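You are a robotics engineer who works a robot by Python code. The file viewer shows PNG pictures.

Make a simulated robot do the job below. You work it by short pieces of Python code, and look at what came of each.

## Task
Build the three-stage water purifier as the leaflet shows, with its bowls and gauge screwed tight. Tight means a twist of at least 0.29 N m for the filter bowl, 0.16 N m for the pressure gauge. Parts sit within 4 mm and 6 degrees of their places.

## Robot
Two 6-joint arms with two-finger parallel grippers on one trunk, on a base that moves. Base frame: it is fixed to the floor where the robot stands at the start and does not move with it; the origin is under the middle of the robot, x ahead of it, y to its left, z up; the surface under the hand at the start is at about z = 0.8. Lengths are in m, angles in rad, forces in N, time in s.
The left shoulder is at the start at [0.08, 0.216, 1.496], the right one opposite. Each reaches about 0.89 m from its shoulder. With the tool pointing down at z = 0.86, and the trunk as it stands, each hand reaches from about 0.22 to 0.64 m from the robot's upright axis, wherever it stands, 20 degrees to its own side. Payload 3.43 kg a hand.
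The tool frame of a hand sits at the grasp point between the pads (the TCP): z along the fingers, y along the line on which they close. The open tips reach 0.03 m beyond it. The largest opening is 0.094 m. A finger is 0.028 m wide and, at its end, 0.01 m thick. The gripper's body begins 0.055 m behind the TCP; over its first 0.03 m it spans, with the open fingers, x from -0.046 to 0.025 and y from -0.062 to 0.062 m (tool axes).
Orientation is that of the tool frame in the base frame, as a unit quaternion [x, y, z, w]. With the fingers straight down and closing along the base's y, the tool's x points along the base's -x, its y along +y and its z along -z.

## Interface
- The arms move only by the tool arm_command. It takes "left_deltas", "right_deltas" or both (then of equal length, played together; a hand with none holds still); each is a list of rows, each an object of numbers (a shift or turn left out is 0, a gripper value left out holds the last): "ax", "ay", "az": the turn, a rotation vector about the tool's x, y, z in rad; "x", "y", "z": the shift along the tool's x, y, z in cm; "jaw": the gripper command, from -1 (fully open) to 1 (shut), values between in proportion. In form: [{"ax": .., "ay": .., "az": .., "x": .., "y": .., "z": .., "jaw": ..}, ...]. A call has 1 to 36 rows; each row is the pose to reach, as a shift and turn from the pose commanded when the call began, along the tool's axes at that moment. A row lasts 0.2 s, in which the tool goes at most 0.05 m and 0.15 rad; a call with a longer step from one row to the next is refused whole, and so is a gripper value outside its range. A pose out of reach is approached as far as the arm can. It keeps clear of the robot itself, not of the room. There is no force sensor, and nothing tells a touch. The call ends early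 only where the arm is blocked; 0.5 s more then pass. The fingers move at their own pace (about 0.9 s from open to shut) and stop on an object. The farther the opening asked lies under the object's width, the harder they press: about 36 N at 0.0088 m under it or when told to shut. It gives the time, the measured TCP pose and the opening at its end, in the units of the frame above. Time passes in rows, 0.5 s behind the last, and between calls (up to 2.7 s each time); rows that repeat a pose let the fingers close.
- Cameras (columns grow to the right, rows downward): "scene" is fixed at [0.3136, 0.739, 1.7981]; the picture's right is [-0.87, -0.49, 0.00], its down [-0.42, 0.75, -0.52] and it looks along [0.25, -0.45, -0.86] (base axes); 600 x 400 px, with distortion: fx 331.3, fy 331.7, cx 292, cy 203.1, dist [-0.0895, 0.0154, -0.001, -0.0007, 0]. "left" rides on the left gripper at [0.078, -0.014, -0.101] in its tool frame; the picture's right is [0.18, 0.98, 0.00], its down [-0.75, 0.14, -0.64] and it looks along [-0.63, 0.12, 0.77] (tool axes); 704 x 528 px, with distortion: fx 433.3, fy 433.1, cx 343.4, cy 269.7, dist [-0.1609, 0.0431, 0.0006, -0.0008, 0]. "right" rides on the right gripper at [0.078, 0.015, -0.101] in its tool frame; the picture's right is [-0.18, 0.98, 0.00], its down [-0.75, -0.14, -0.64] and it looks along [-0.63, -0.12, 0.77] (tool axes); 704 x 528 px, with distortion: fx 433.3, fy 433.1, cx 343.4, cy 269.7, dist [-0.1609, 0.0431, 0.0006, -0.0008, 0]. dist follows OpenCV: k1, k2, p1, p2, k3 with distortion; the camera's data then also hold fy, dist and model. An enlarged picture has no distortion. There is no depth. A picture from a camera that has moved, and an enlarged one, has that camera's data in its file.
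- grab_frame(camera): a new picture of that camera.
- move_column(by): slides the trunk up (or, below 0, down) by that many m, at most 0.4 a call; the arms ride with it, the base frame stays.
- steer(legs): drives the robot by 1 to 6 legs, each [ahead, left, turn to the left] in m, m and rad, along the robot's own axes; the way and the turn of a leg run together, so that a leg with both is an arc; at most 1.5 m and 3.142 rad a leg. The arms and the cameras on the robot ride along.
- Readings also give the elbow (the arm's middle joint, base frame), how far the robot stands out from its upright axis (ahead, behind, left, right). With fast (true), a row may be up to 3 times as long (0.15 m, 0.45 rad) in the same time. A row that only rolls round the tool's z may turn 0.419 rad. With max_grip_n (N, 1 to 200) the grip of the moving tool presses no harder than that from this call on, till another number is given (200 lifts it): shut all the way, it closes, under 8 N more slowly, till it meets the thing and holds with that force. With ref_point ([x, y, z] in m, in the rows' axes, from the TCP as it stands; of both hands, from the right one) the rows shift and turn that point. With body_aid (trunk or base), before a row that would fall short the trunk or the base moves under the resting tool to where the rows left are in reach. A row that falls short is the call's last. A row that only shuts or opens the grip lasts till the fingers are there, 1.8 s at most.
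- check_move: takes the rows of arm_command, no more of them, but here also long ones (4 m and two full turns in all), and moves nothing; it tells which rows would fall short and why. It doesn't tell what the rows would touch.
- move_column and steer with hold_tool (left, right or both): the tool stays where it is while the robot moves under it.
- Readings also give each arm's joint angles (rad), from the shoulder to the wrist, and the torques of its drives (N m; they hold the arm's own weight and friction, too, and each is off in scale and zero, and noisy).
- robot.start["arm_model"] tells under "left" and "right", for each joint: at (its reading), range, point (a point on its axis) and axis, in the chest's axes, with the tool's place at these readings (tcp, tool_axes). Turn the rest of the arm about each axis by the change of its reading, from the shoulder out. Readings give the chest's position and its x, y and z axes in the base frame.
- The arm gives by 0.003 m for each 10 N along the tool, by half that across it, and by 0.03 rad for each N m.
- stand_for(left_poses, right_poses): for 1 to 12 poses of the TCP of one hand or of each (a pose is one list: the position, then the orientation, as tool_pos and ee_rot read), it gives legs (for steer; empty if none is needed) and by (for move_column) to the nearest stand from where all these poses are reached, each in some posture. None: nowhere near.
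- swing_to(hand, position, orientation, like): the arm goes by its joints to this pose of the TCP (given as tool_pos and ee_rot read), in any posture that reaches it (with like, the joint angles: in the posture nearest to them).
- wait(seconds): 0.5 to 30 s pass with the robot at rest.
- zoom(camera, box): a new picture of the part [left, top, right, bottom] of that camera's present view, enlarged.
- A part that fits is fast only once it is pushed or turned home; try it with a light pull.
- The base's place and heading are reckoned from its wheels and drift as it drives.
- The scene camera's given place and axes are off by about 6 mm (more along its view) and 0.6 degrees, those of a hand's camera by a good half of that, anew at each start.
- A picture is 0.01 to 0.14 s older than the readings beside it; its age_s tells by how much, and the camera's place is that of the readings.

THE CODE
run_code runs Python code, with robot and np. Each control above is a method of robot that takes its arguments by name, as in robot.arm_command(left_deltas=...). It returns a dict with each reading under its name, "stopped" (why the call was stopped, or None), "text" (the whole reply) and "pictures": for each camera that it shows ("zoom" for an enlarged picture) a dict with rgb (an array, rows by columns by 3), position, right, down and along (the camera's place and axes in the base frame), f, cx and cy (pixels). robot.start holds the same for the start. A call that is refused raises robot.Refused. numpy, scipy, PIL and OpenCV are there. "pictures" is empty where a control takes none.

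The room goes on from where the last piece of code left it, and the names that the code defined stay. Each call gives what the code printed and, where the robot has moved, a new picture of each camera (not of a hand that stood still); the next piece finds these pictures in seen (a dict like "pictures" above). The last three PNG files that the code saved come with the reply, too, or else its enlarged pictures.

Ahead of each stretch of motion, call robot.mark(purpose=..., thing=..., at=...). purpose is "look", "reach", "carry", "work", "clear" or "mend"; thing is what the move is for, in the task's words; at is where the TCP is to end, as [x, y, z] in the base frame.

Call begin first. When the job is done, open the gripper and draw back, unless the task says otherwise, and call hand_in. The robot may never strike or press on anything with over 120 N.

Request:
begin()

```text
The code runs in /workdir/runs/start0.
t: 0.0
left_tool_pos: [0.5628, 0.2982, 1.0786]
left_ee_rot: [0.0, 1.0, 0.0, 0.0]
left_gripper_width: 0.0942
left_joint angles: [0.173, 0.438, 0.0, 1.573, 0.0, -2.011, -0.173]
left_joint torques: [0.42, 18.28, -0.04, 5.91, -0.1, -0.03, -0.13]
left_elbow: [0.266, 0.2462, 1.1813]
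right_tool_pos: [0.6133, -0.1741, 1.1001]
right_ee_rot: [0.001, 1.0, 0.0, 0.0]
right_gripper_width: 0.0941
right_joint angles: [-0.075, 0.579, 0.0, 1.407, 0.0, -1.988, 0.075]
right_joint torques: [0.16, 21.58, -0.57, 8.19, 0.13, 0.01, 0.0]
right_elbow: [0.3086, -0.1964, 1.2124]
trunk travel left (down, up): [-0.827, 0.013]
robot x, y, heading: [0.0018, -0.0025, -0.003]
stands out: [0.66, 0.332, 0.362, 0.307]
chest position: [-0.0004, -0.0005, 1.4955]
chest axes: [[1.0, 0.0, -0.0003], [0.0, 1.0, 0.0], [0.0003, 0.0, 1.0]]
at 0 s; pictures: scene, right, left
```

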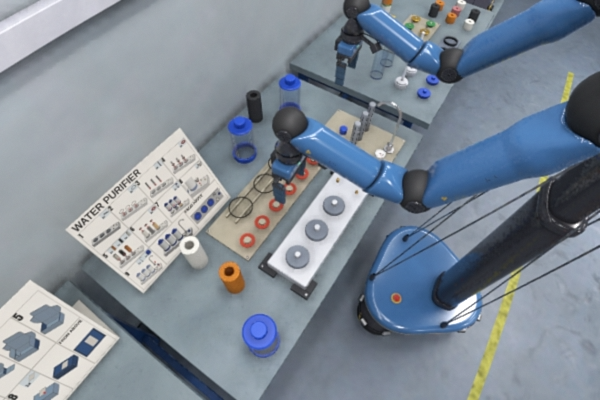

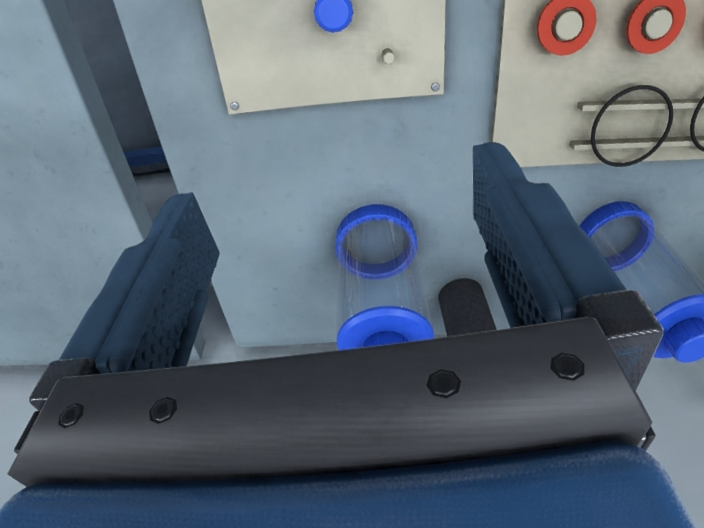

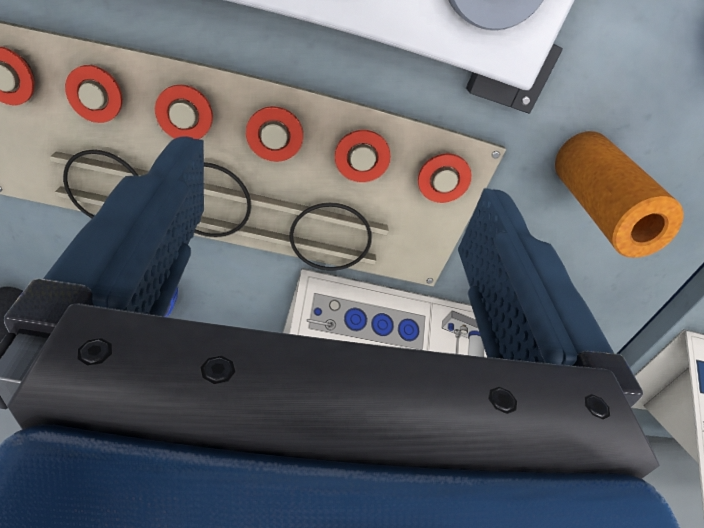

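```python
from PIL import Image
import cv2
print(robot.start.keys())
for k,v in robot.start['pictures'].items(): print(k,{a:b for a,b in v.items() if a!='rgb'})
print(robot.start['arm_model'])
z=robot.zoom(camera='scene',box=[60,120,240,300])
print({a:(b if a!='rgb' else b.shape) for a,b in z['pictures']['zoom'].items()})
z=robot.zoom(camera='scene',box=[200,100,420,320])
```

```text
dict_keys(['stopped', 'text', 't', 'left_tool_pos', 'left_ee_rot', 'left_gripper_width', 'left_joint angles', 'left_joint torques', 'left_elbow', 'right_tool_pos', 'right_ee_rot', 'right_gripper_width', 'right_joint angles', 'right_joint torques', 'right_elbow', 'trunk travel left (down, up)', 'robot x, y, heading', 'stands out', 'chest position', 'chest axes', 'pictures', 'arm_model'])
scene {'position': array([0.3136, 0.739 , 1.7981]), 'right': array([-0.874 , -0.4859,  0.    ]), 'down': array([-0.4163,  0.7488, -0.5157]), 'along': array([ 0.2506, -0.4508, -0.8568]), 'f': 331.3, 'cx': 292.0, 'cy': 203.1, 'fy': 331.7, 'dist': array([-0.0895,  0.0154, -0.001 , -0.0007,  0.    ]), 'model': 'radial', 'age_s': 0.025}
right {'position': array([ 0.5352, -0.1592,  1.2031]), 'right': array([1.843e-01, 9.829e-01, 4.000e-04]), 'down': array([ 0.7538, -0.1417,  0.6417]), 'along': array([ 0.6308, -0.118 , -0.767 ]), 'f': 433.3, 'cx': 343.4, 'cy': 269.7, 'fy': 433.1, 'dist': array([-0.1609,  0.0431,  0.0006, -0.0008,  0.    ]), 'model': 'radial', 'age_s': 0.025}
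left {'position': array([0.4865, 0.2858, 1.181 ]), 'right': array([-1.842e-01,  9.829e-01,  4.000e-04]), 'down': array([0.7531, 0.141 , 0.6425]), 'along': array([ 0.6314,  0.1186, -0.7662]), 'f': 433.3, 'cx': 343.4, 'cy': 269.7, 'fy': 433.1, 'dist': array([-0.1609,  0.0431,  0.0006, -0.0008,  0.    ]), 'model': 'radial', 'age_s': 0.049}
{'left': {'at': [0.17226, 0.43825, 0.0, 1.57237, 0.0, -2.0101, -0.17226], 'range': [[-1.8675, 1.8675], [-1.15192, 2.16421], [0.0, 0.0], [0.03491, 2.56563], [-2.86234, 2.86234], [-2.00713, 2.00713], [-3.00197, 3.00197]], 'point': [[0.0795, 0.2156, 0.1021], [0.0796, 0.2156, 0.0002], [0.1251, 0.2235, -0.0982], [0.2642, 0.2477, -0.3122], [0.3703, 0.2662, -0.3023], [0.5628, 0.2996, -0.2103], [0.5629, 0.2997, -0.2803]], 'axis': [[-0.0003, 0.0, 1.0], [0.1714, -0.9852, 0.0], [0.0, 0.0, 0.0], [0.1714, -0.9852, 0.0], [-0.8913, -0.155, -0.4262], [0.1714, -0.9852, 0.0], [-0.001, -0.0002, 1.0]], 'slides': [False, False, False, False, False, False, False], 'tcp': [0.563, 0.2997, -0.4153], 'tool_axes': [[-1.0, 0.0, -0.001], [0.0, 1.0, 0.0002], [0.001, 0.0002, -1.0]]}, 'right': {'at': [-0.07592, 0.57997, 0.0, 1.40743, -0.00017, -1.98741, 0.07575], 'range': [[-1.8675, 1.8675], [-1.15192, 2.16421], [0.0, 0.0], [0.03491, 2.56563], [-2.86234, 2.86234], [-2.00713, 2.00713], [-3.00197, 3.00197]], 'point': [[0.0795, -0.2157, 0.1021], [0.0796, -0.2157, 0.0002], [0.139, -0.2112, -0.0907], [0.3086, -0.1983, -0.2826], [0.4162, -0.1901, -0.2753], [0.613, -0.1751, -0.1879], [0.6131, -0.1751, -0.2579]], 'axis': [[0.0003, 0.0, -1.0], [0.0758, -0.9971, 0.0], [0.0, 0.0, 0.0], [0.0758, -0.9971, 0.0], [0.9117, 0.0693, 0.4049], [0.0758, -0.9971, 0.0001], [0.0003, -0.0001, -1.0]], 'slides': [False, False, False, False, False, False, False], 'tcp': [0.6131, -0.1751, -0.3929],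 'tool_axes': [[-1.0, 0.0, -0.0003], [0.0, 1.0, -0.0001], [0.0003, -0.0001, -1.0]]}}
{'position': array([0.3136, 0.739 , 1.7981]), 'right': array([-0.874 , -0.4859,  0.    ]), 'down': array([-0.4163,  0.7488, -0.5157]), 'along': array([ 0.2506, -0.4508, -0.8568]), 'f': 693.6, 'cx': 610.0, 'cy': 181.8, 'age_s': 0.025, 'rgb': (396, 600, 3)}
at 0 s; pictures: 002_zoom.png, 003_zoom.png
```

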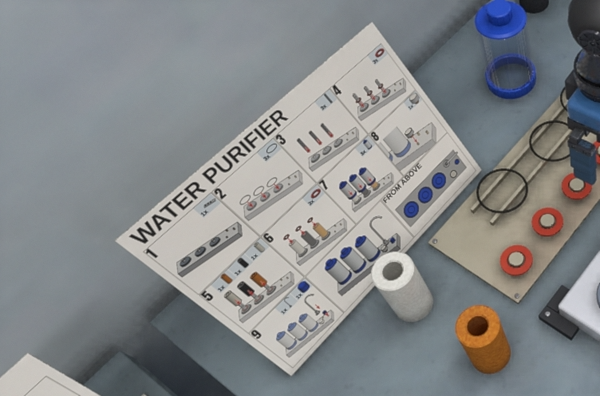

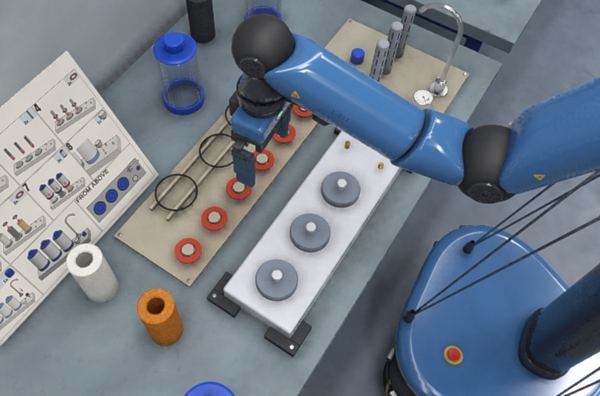

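```python
import os
def proj(cam,P):
    P=np.atleast_2d(np.asarray(P,float))-np.asarray(cam['position'])
    x=P@cam['right'];y=P@cam['down'];z=P@cam['along']
    x=x/z;y=y/z
    if 'dist' in cam and cam.get('dist') is not None:
        k1,k2,p1,p2,k3=cam['dist'];r2=x*x+y*y
        d=1+k1*r2+k2*r2*r2+k3*r2**3
        x,y=x*d+2*p1*x*y+p2*(r2+2*x*x),y*d+p1*(r2+2*y*y)+2*p2*x*y
    return np.stack([cam['f']*x+cam['cx'],cam.get('fy',cam['f'])*y+cam['cy']],-1)
def ray(cam,uv):
    u,v=uv
    x=(u-cam['cx'])/cam['f'];y=(v-cam['cy'])/cam.get('fy',cam['f'])
    if 'dist' in cam and cam.get('dist') is not None:
        k1,k2,p1,p2,k3=cam['dist'];x0,y0=x,y
        for i in range(30):
            r2=x*x+y*y;d=1+k1*r2+k2*r2*r2+k3*r2**3
            x,y=(x0-(2*p1*x*y+p2*(r2+2*x*x)))/d,(y0-(p1*(r2+2*y*y)+2*p2*x*y))/d
    r=x*np.asarray(cam['right'])+y*np.asarray(cam['down'])+np.asarray(cam['along'])
    return r/np.linalg.norm(r)
def onz(cam,uv,z):
    r=ray(cam,uv);p=np.asarray(cam['position']);return p+r*(z-p[2])/r[2]
def tri(obs):
    A=np.zeros((3,3));b=np.zeros(3)
    for cam,uv in obs:
        r=ray(cam,uv);M=np.eye(3)-np.outer(r,r);A+=M;b+=M@np.asarray(cam['position'])
    P=np.linalg.solve(A,b)
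    return P,[np.linalg.norm(np.cross(P-np.asarray(c['position']),ray(c,uv))) for c,uv in obs]
def Z(camera,box): return robot.zoom(camera=camera,box=[float(b) for b in box])['pictures']['zoom']
def save(a,n): Image.fromarray(np.asarray(a).astype(np.uint8)).save(n)
tiles=[]
for x0 in (55,115,175):
    for y0 in (118,160,200,240):
        tiles.append(Z('scene',[x0,y0,x0+75,y0+55]))
print([ (t['f'],t['rgb'].shape) for t in tiles])
z2=Z('scene',[60,120,240,300])
# leaflet corners in z2
cor=[(116,240),(373,21),(481,173),(291,376)]
rays=np.array([ray(z2,c) for c in cor]); print(rays)
C=np.asarray(z2['position'])
# parallelogram: a0*r0 + a2*r2 = a1*r1 + a3*r3
u,s,vt=np.linalg.svd(np.stack([rays[0],-rays[1],rays[2],-rays[3]],1)); a=vt[-1];a=a/a[0]
Q=rays*a[:,None]; sc=(0.805-C[2])/((Q[2,2]+Q[3,2])/2); Q=Q*sc+C; print(Q, np.linalg.norm(Q[1]-Q[0]),np.linalg.norm(Q[3]-Q[0]))
def mosaic(tiles,P,shape):
    out=np.zeros(shape+(3,));w=np.zeros(shape)
    for t in tiles:
        uv=proj(t,P).reshape(shape+(2,)).astype(np.float32)
        im=cv2.remap(t['rgb'],uv[...,0],uv[...,1],cv2.INTER_CUBIC)
        h,wd=t['rgb'].shape[:2]
        m=np.clip(np.minimum(np.minimum(uv[...,0],wd-1-uv[...,0]),np.minimum(uv[...,1],h-1-uv[...,1])),0,30)
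        out+=im*m[...,None];w+=m
    return out/np.maximum(w,1e-6)[...,None]
W,H=1500,1100
g=np.stack(np.meshgrid(np.linspace(0,1,W),np.linspace(0,1,H)),-1).reshape(-1,2)
P=Q[0]+g[:,:1]*(Q[1]-Q[0])+g[:,1:]*(Q[3]-Q[0])
L=mosaic(tiles,P,(H,W)); save(L,'leaf.png')
```

```text
[(2237.2, (396, 600, 3)), (2276.5, (396, 600, 3)), (2272.9, (396, 600, 3)), (2213.0, (396, 600, 3)), (2291.2, (396, 600, 3)), (2324.7, (396, 600, 3)), (2320.9, (396, 600, 3)), (2269.3, (396, 600, 3)), (2332.3, (396, 600, 3)), (2359.3, (396, 600, 3)), (2355.4, (396, 600, 3)), (2313.4, (396, 600, 3))]
[[ 0.68109112 -0.03404629 -0.73140669]
 [ 0.5968402  -0.42364731 -0.68139909]
 [ 0.41132334 -0.36364355 -0.83580888]
 [ 0.47193057 -0.01555745 -0.88149844]]
[[0.98969065 0.70520367 1.07206318]
 [0.94277485 0.29240101 1.07978517]
 [0.8004303  0.30860211 0.80886099]
 [0.84734611 0.72140477 0.80113901]] 0.41553190127877593 0.3064708043322357
at 0 s; pictures: leaf.png
```

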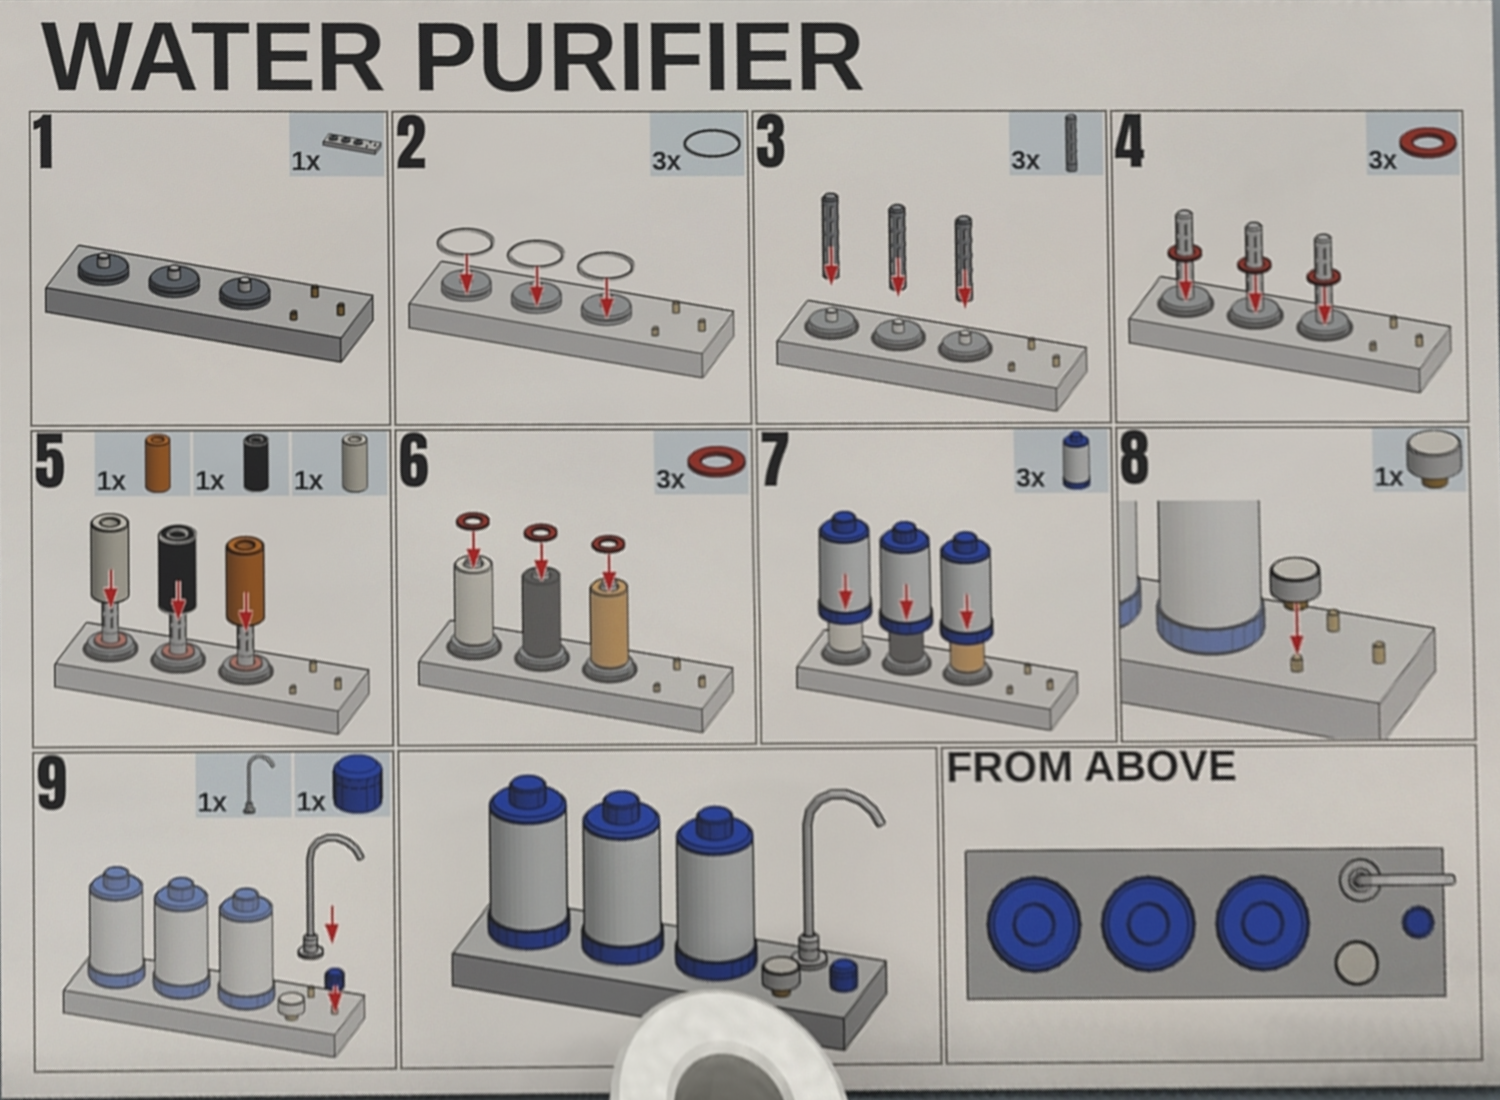

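```python
sA=Z('scene',[315,95,415,175]); save(sA['rgb'],'a.png')
sB=Z('scene',[255,165,365,305]); save(sB['rgb'],'b.png')
sC=Z('scene',[215,65,315,175]); save(sC['rgb'],'c.png')
```

```text
at 0 s; pictures: a.png, b.png, c.png
```

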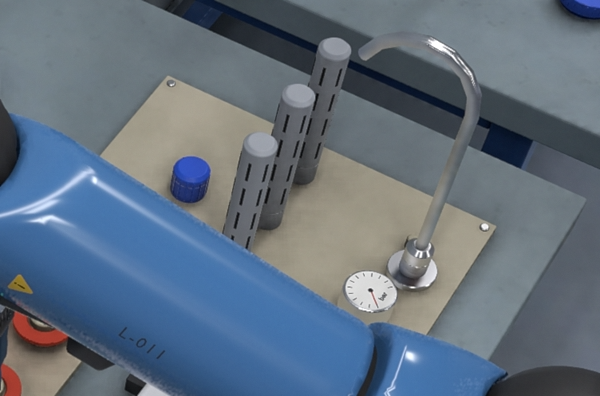

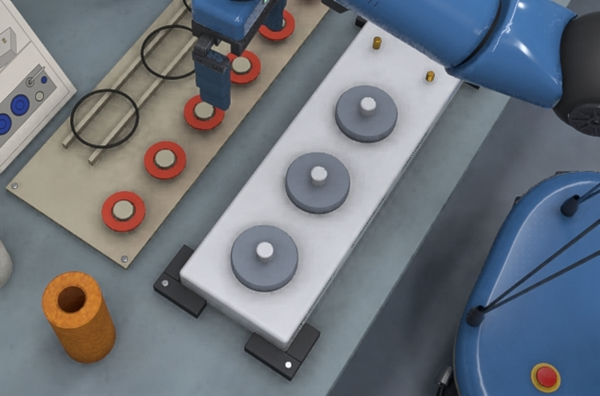

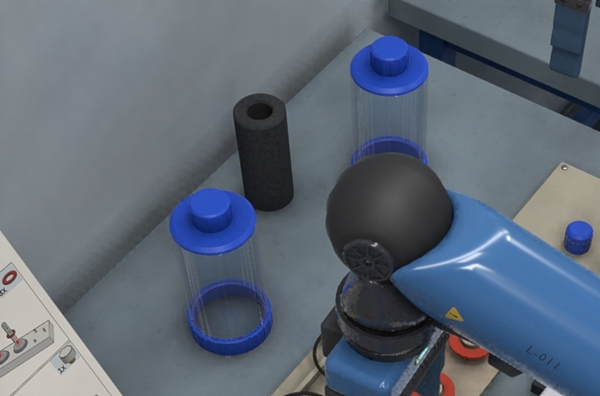

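```python
S0=robot.start['pictures']
st=[]
for x0 in range(150,420,70):
    for y0 in range(55,360,45):
        st.append(Z('scene',[x0,y0,min(x0+100,600),min(y0+66,400)]))
def topview(tiles,z,xr,yr,res):
    xs=np.arange(xr[1],xr[0],-res);ys=np.arange(yr[1],yr[0],-res)
    X,Y=np.meshgrid(xs,ys,indexing='ij')
    P=np.stack([X,Y,np.full_like(X,z)],-1).reshape(-1,3)
    return mosaic(tiles,P,X.shape)
def grid(im,xr,yr,res,step=0.05):
    im=np.ascontiguousarray(im.astype(np.uint8))
    for x in np.arange(np.ceil(xr[0]/step)*step,xr[1],step):
        r=int(round((xr[1]-x)/res));cv2.line(im,(0,r),(im.shape[1],r),(255,255,0),1);cv2.putText(im,'%.2f'%x,(2,r-2),0,0.45,(255,255,0),1)
    for y in np.arange(np.ceil(yr[0]/step)*step,yr[1],step):
        c=int(round((yr[1]-y)/res));cv2.line(im,(c,0),(c,im.shape[0]),(255,255,0),1);cv2.putText(im,'%.2f'%y,(c+2,12),0,0.45,(255,255,0),1)
    return im
xr=(0.2,0.95);yr=(-0.4,0.8)
save(grid(topview(st,0.8,xr,yr,0.0008),xr,yr,0.0008,0.1),'top.png')
lA=Z('left',[250,60,530,290]); save(lA['rgb'],'a.png')
rA=Z('right',[470,0,704,190]); save(rA['rgb'],'b.png')
```

```text
at 0 s; pictures: top.png, a.png, b.png
```

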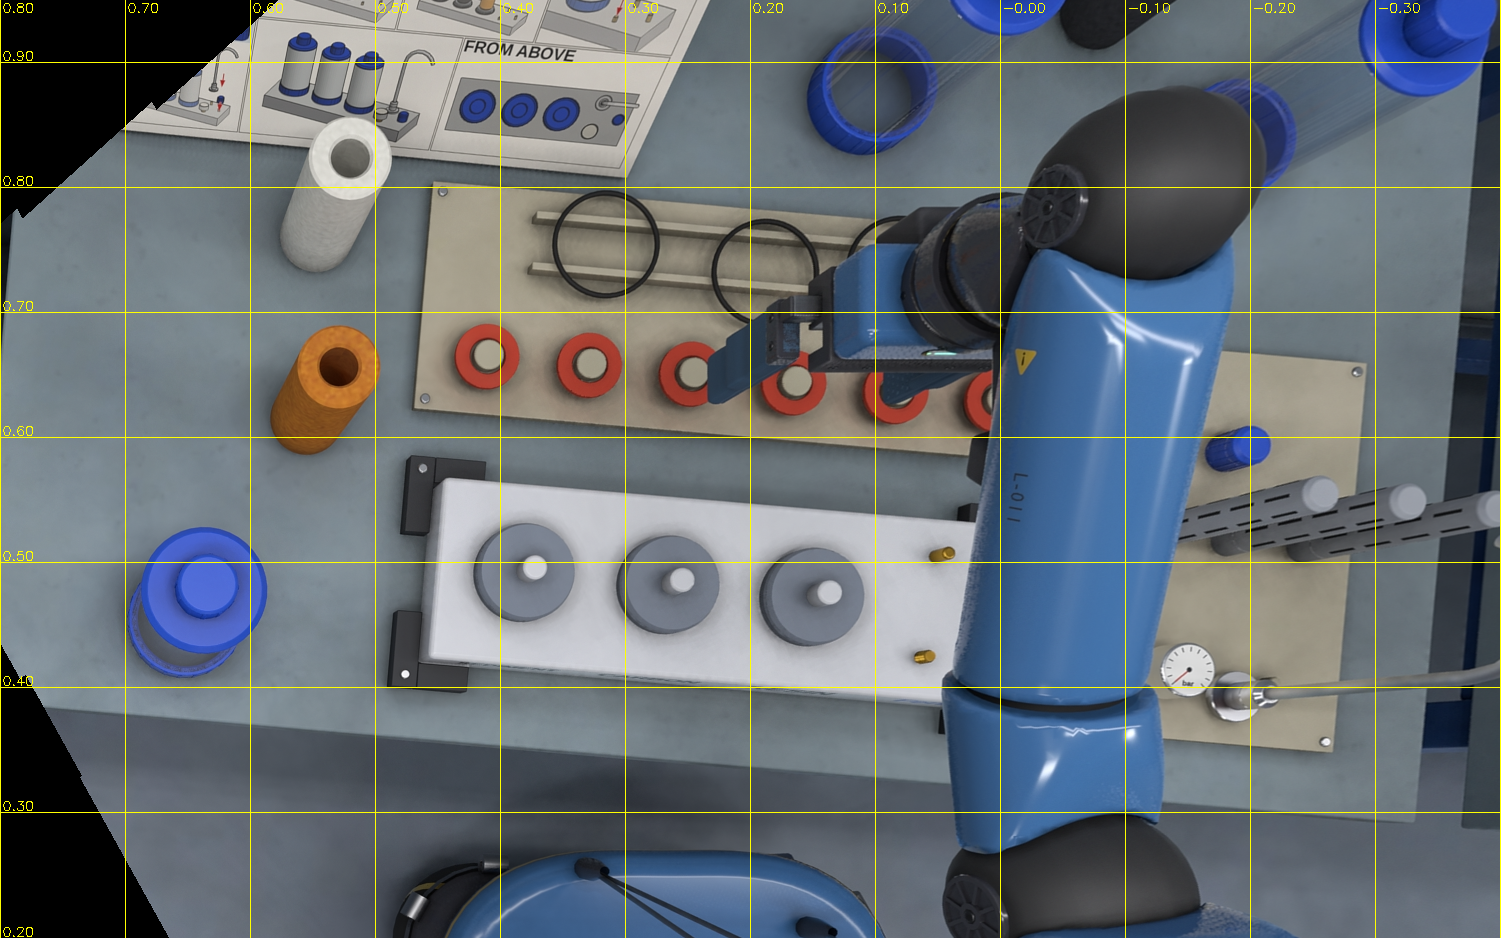

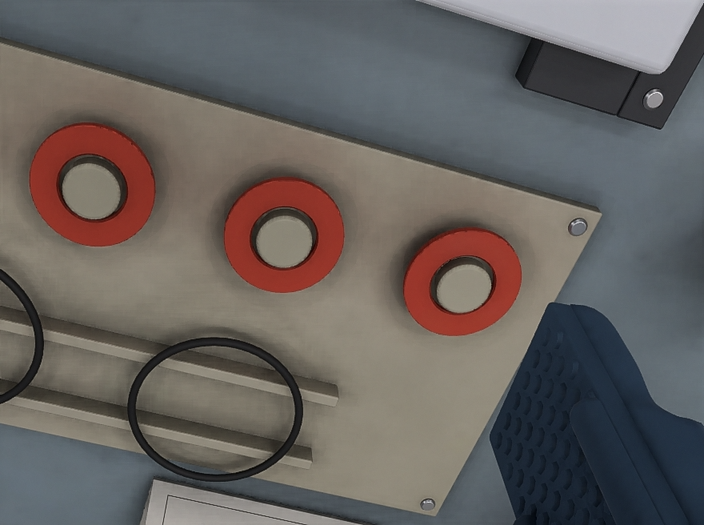

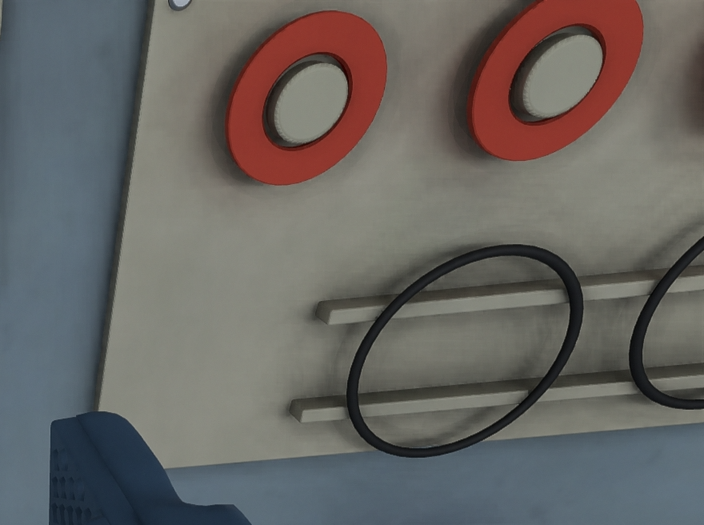

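```python
a=Z('scene',[255,100,345,210]); b=Z('scene',[320,0,400,95]); c=Z('scene',[275,190,355,280]); d=Z('scene',[215,295,310,370])
save(np.vstack([np.hstack([a['rgb'],b['rgb']]),np.hstack([c['rgb'],d['rgb']])]),'a.png')
a=Z('left',[430,0,600,120]); b=Z('left',[540,120,704,270]); c=Z('right',[310,190,510,360]); d=Z('right',[200,0,460,125])
save(np.vstack([np.hstack([a['rgb'],b['rgb']]),np.hstack([c['rgb'],d['rgb']])]),'b.png')
a=Z('scene',[330,200,530,360]); b=Z('scene',[230,300,430,400])
save(np.hstack([a['rgb'],b['rgb']]),'c.png')
```

```text
at 0 s; pictures: a.png, b.png, c.png
```

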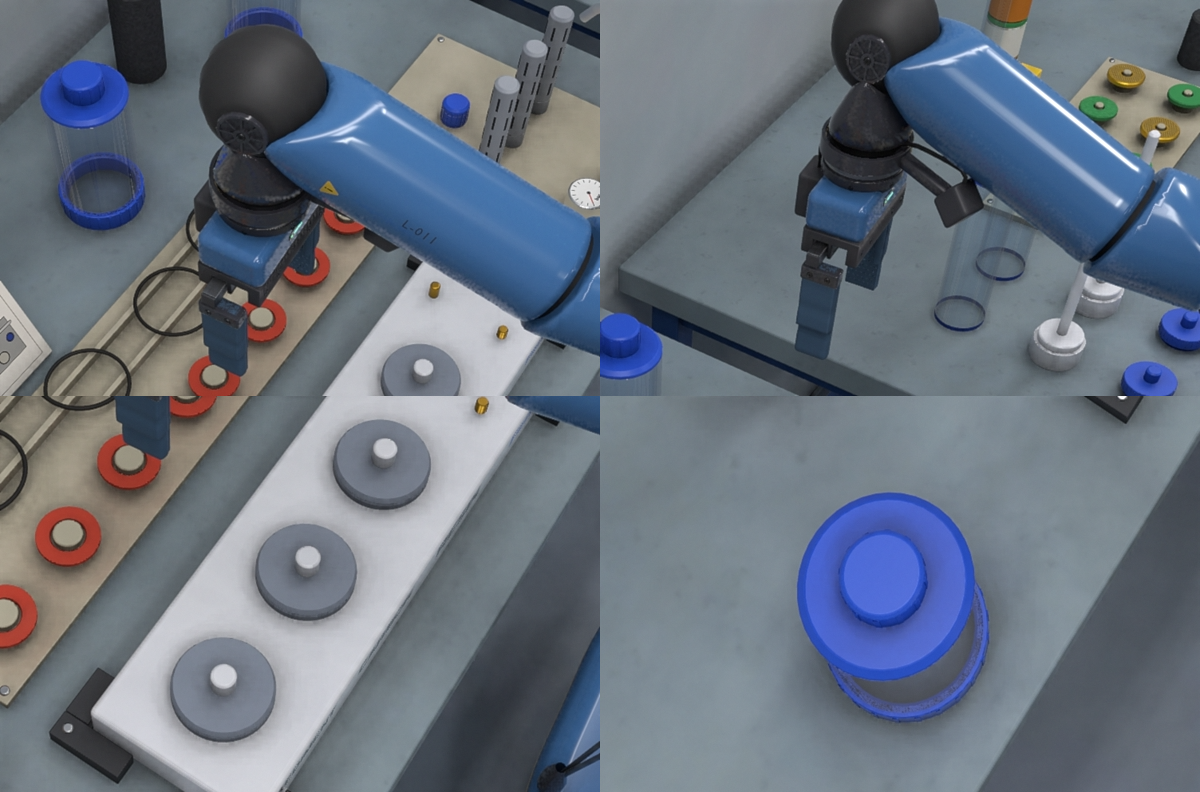

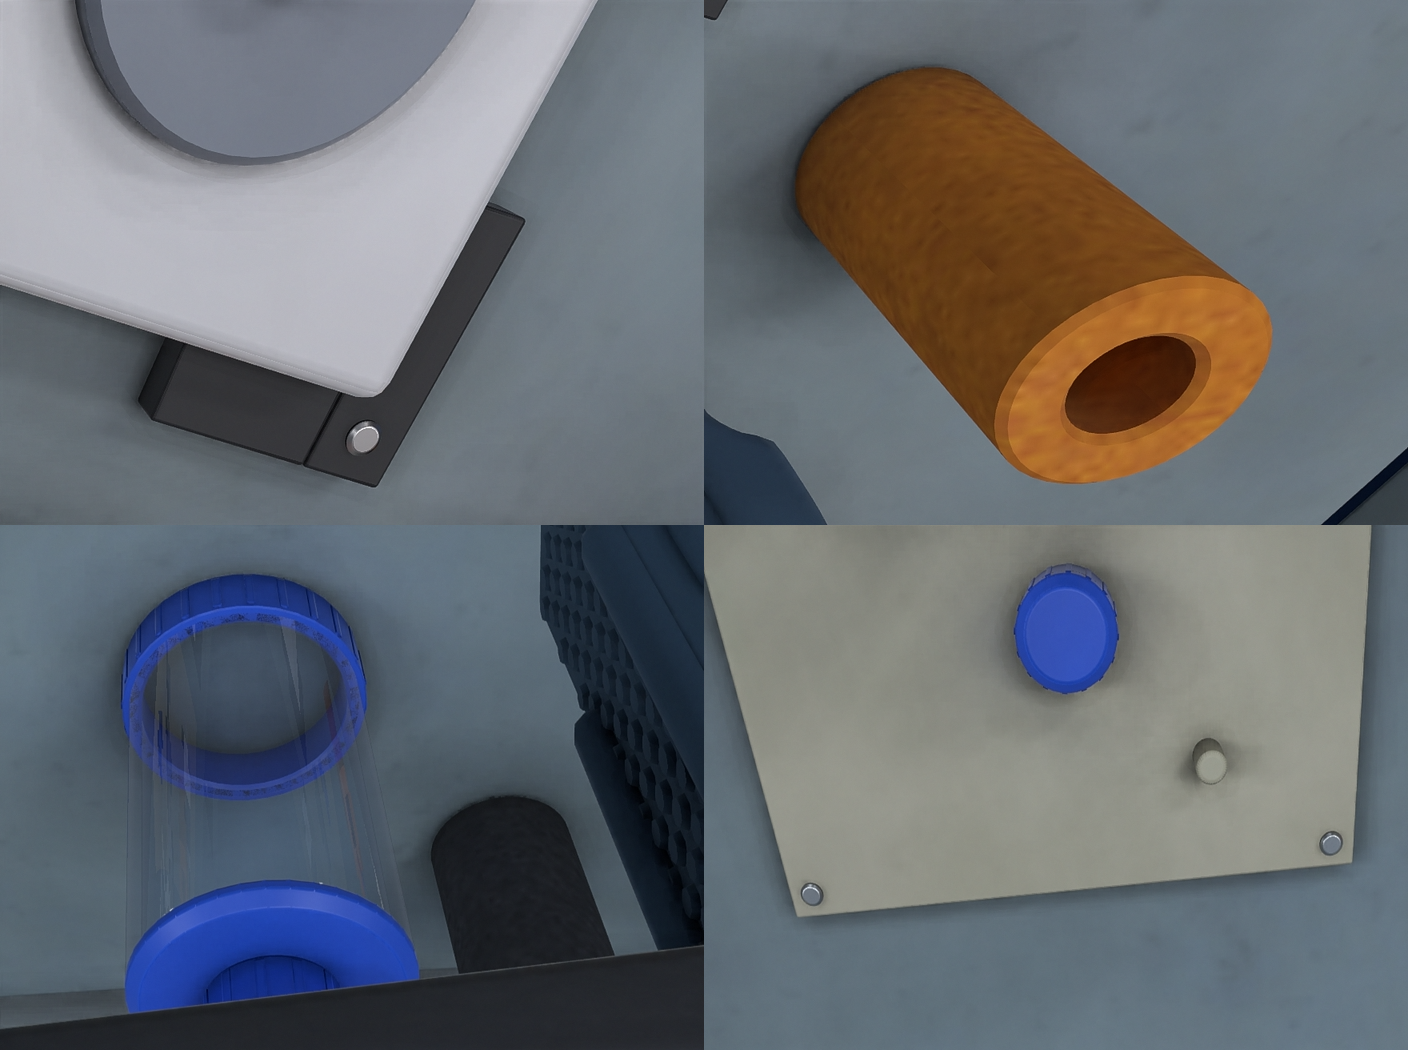

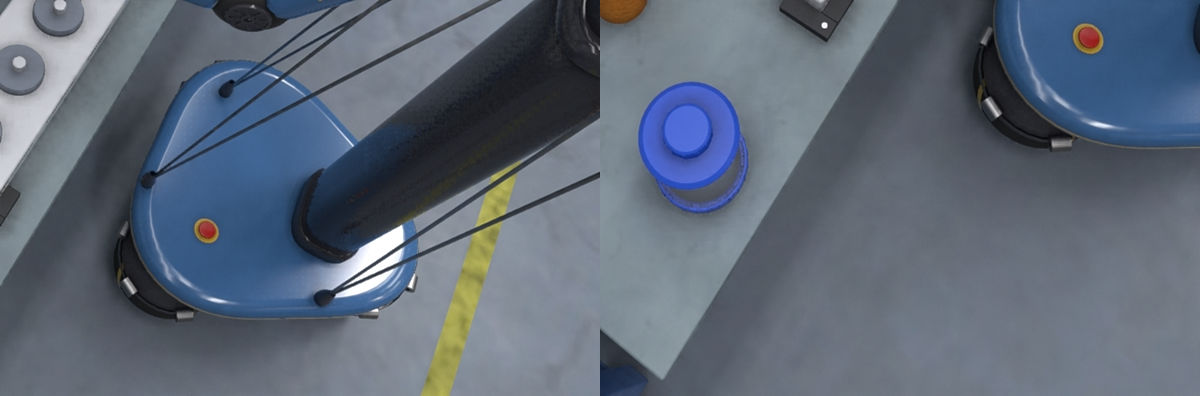

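```python
from scipy.spatial.transform import Rotation as Rot
from scipy.optimize import least_squares
from scipy.ndimage import gaussian_filter1d, map_coordinates
np.set_printoptions(precision=4,suppress=True,linewidth=160)
def camR(c):
    R=np.stack([c['right'],c['down'],c['along']],1); u,s,vt=np.linalg.svd(R); return u@vt
class View:
    """one camera at one rest pose: a stitched undistorted high-res picture"""
    def __init__(s,name,k=3,region=None):
        s.name=name
        base=robot.grab_frame(camera=name)['pictures'][name]
        s.base=base; s.p0=np.array(base['position']); s.R0=camR(base); s.p=s.p0.copy(); s.R=s.R0.copy()
        H,W=base['rgb'].shape[:2]
        x0,y0,x1,y1=region or (0,0,W,H)
        tw,th=W/k,H/k
        nx=int(np.ceil((x1-x0-tw)/(tw*0.8)))+1; ny=int(np.ceil((y1-y0-th)/(th*0.8)))+1
        tiles=[Z(name,[a,b,a+tw,b+th]) for a in np.linspace(x0,x1-tw,nx) for b in np.linspace(y0,y1-th,ny)]
        s.f=base['f']*k
        bx=[((0-t['cx'])/t['f'],(0-t['cy'])/t['f'],(t['rgb'].shape[1]-t['cx'])/t['f'],(t['rgb'].shape[0]-t['cy'])/t['f']) for t in tiles]
        B=np.array(bx); s.cx=-B[:,0].min()*s.f; s.cy=-B[:,1].min()*s.f
        w=int(B[:,2].max()*s.f+s.cx);h=int(B[:,3].max()*s.f+s.cy)
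        out=np.zeros((h,w,3),np.float32);ws=np.zeros((h,w),np.float32)
        for t,b in zip(tiles,B):
            u0,v0=max(int(b[0]*s.f+s.cx),0),max(int(b[1]*s.f+s.cy),0);u1,v1=min(int(b[2]*s.f+s.cx)+1,w),min(int(b[3]*s.f+s.cy)+1,h)
            U,V=np.meshgrid(np.arange(u0,u1),np.arange(v0,v1))
            uu=((U-s.cx)/s.f*t['f']+t['cx']).astype(np.float32);vv=((V-s.cy)/s.f*t['f']+t['cy']).astype(np.float32)
            hh,ww=t['rgb'].shape[:2]
            m=np.clip(np.minimum(np.minimum(uu,ww-1-uu),np.minimum(vv,hh-1-vv)),0,30)
            out[v0:v1,u0:u1]+=cv2.remap(t['rgb'],uu,vv,cv2.INTER_CUBIC)*m[...,None];ws[v0:v1,u0:u1]+=m
        s.im=(out/np.maximum(ws,1e-6)[...,None]).astype(np.uint8); s.ok=ws>0
    def proj(s,P):
        Q=(np.asarray(P,float)-s.p)@s.R
        return np.stack([Q[...,0]/Q[...,2]*s.f+s.cx,Q[...,1]/Q[...,2]*s.f+s.cy],-1)
    def dirs(s,uv):
        uv=np.asarray(uv,float);d=np.stack([(uv[...,0]-s.cx)/s.f,(uv[...,1]-s.cy)/s.f,np.ones(uv.shape[:-1])],-1)
        return d/np.linalg.norm(d,axis=-1,keepdims=True)
    def onz(s,uv,z):
        d=s.dirs(uv)@s.R.T; return s.p+d*((z-s.p[2])/d[...,2])[...,None]
    def samp(s,uv):
        return cv2.remap(s.im,uv[...,0].astype(np.float32),uv[...,1].astype(np.float32),cv2.INTER_LINEAR).astype(float)
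    def top(s,c,z,half,n=400):
        xs=c[0]+np.linspace(half,-half,n);ys=c[1]+np.linspace(half,-half,n)
        X,Y=np.meshgrid(xs,ys,indexing='ij')
        return s.samp(s.proj(np.stack([X,Y,np.full_like(X,z)],-1)))
import time
t0=time.time()
vS=View('scene',6,(150,55,430,370)); vL=View('left',3); vR=View('right',3)
print(time.time()-t0,vS.im.shape,vL.im.shape)
save(vS.im,'a.png'); save(cv2.resize(vL.im,None,fx=.6,fy=.6,interpolation=cv2.INTER_AREA),'b.png')
```

```text
35.96761703491211 (1960, 1777, 3) (1854, 2474, 3)
at 0 s; pictures: a.png, b.png
```

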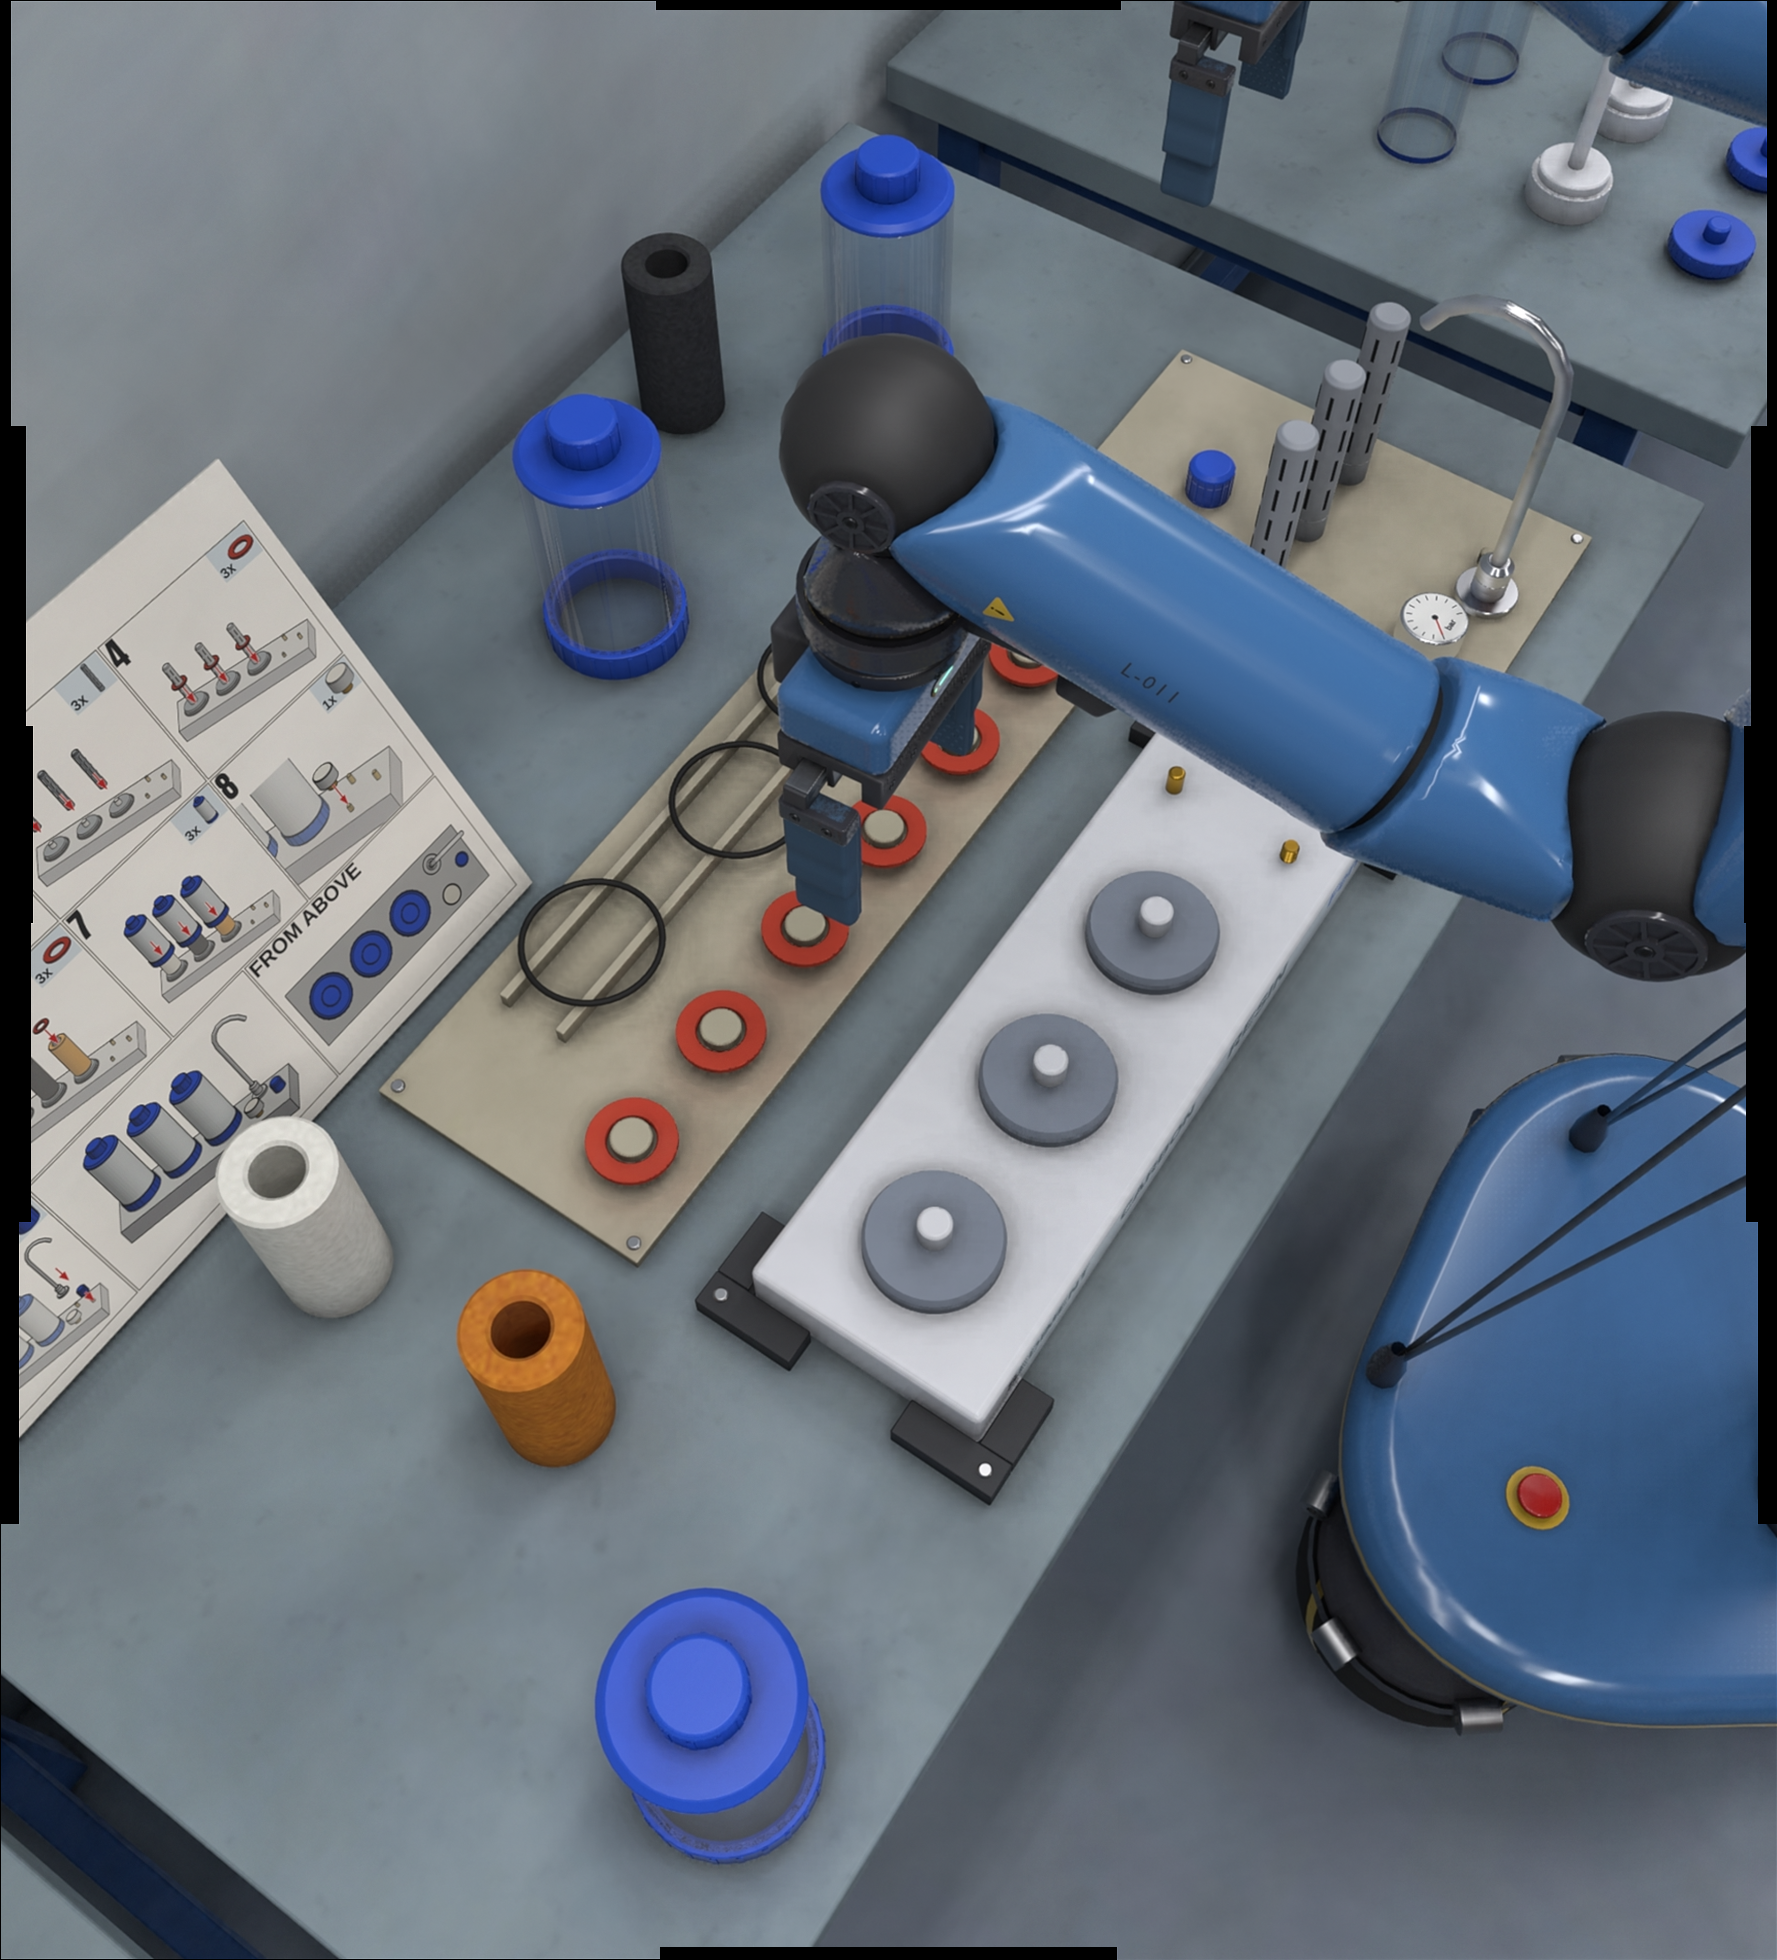

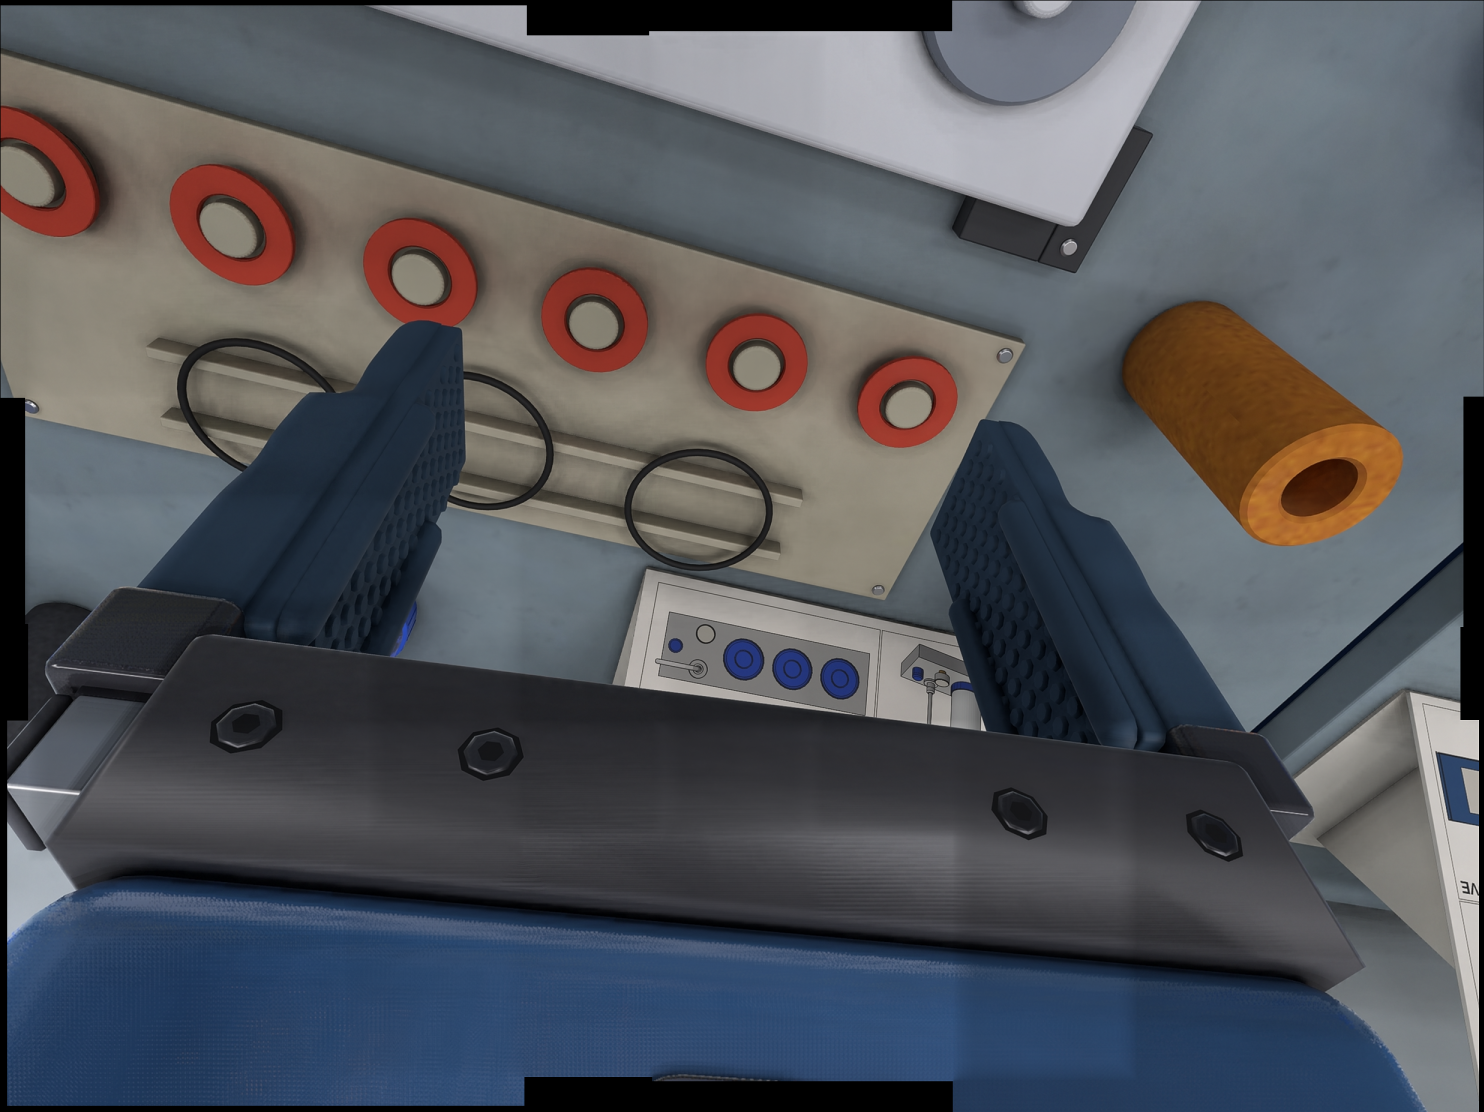

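```python
def tri2(obs):
    A=np.zeros((3,3));b=np.zeros(3)
    for v,uv in obs:
        r=v.R@v.dirs(uv);M=np.eye(3)-np.outer(r,r);A+=M;b+=M@v.p
    P=np.linalg.solve(A,b)
    return P,np.array([np.linalg.norm(np.cross(P-v.p,v.R@v.dirs(uv))) for v,uv in obs])
k=1/.6
for n,a,b in [('screwFL',(633,1243),(1005,355)),('screwBL',(398,1086),(878,589)),('fix',(721,1294),(1069,246)),('peg1',(631,1137),(909,407)),('peg2',(720,1027),(757,368)),('peg3',(804,926),(594,326)),('peg4',(884,828),(418,278)),('orange',(521,1329),(1322,485)),('ring1',(592,941),(699,510)),('hcorner',(754,1275),(1076,222)),('stub',(935,1224),(1045,0))]:
    print(n,*tri2([(vS,a),(vL,np.array(b)*k)]))
save(cv2.resize(vR.im,None,fx=.6,fy=.6,interpolation=cv2.INTER_AREA),'b.png')
```

```text
screwFL [0.6303 0.4613 0.8024] [0.0004 0.0004]
screwBL [0.7956 0.4469 0.8027] [0. 0.]
fix [0.5722 0.4648 0.81  ] [0.0006 0.0006]
peg1 [0.6588 0.4161 0.8208] [0.0002 0.0002]
peg2 [0.6529 0.3351 0.819 ] [0.0001 0.0001]
peg3 [0.6476 0.2533 0.8141] [0.0006 0.0006]
peg4 [0.6419 0.169  0.8089] [0.0003 0.0003]
orange [0.6145 0.5544 0.9202] [0.0007 0.0007]
ring1 [0.7479 0.3215 0.8138] [0.0005 0.0005]
hcorner [0.5577 0.4535 0.8301] [0.0005 0.0005]
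stub [0.4864 0.3953 0.8604] [0.0015 0.0015]
at 0 s; pictures: b.png
```

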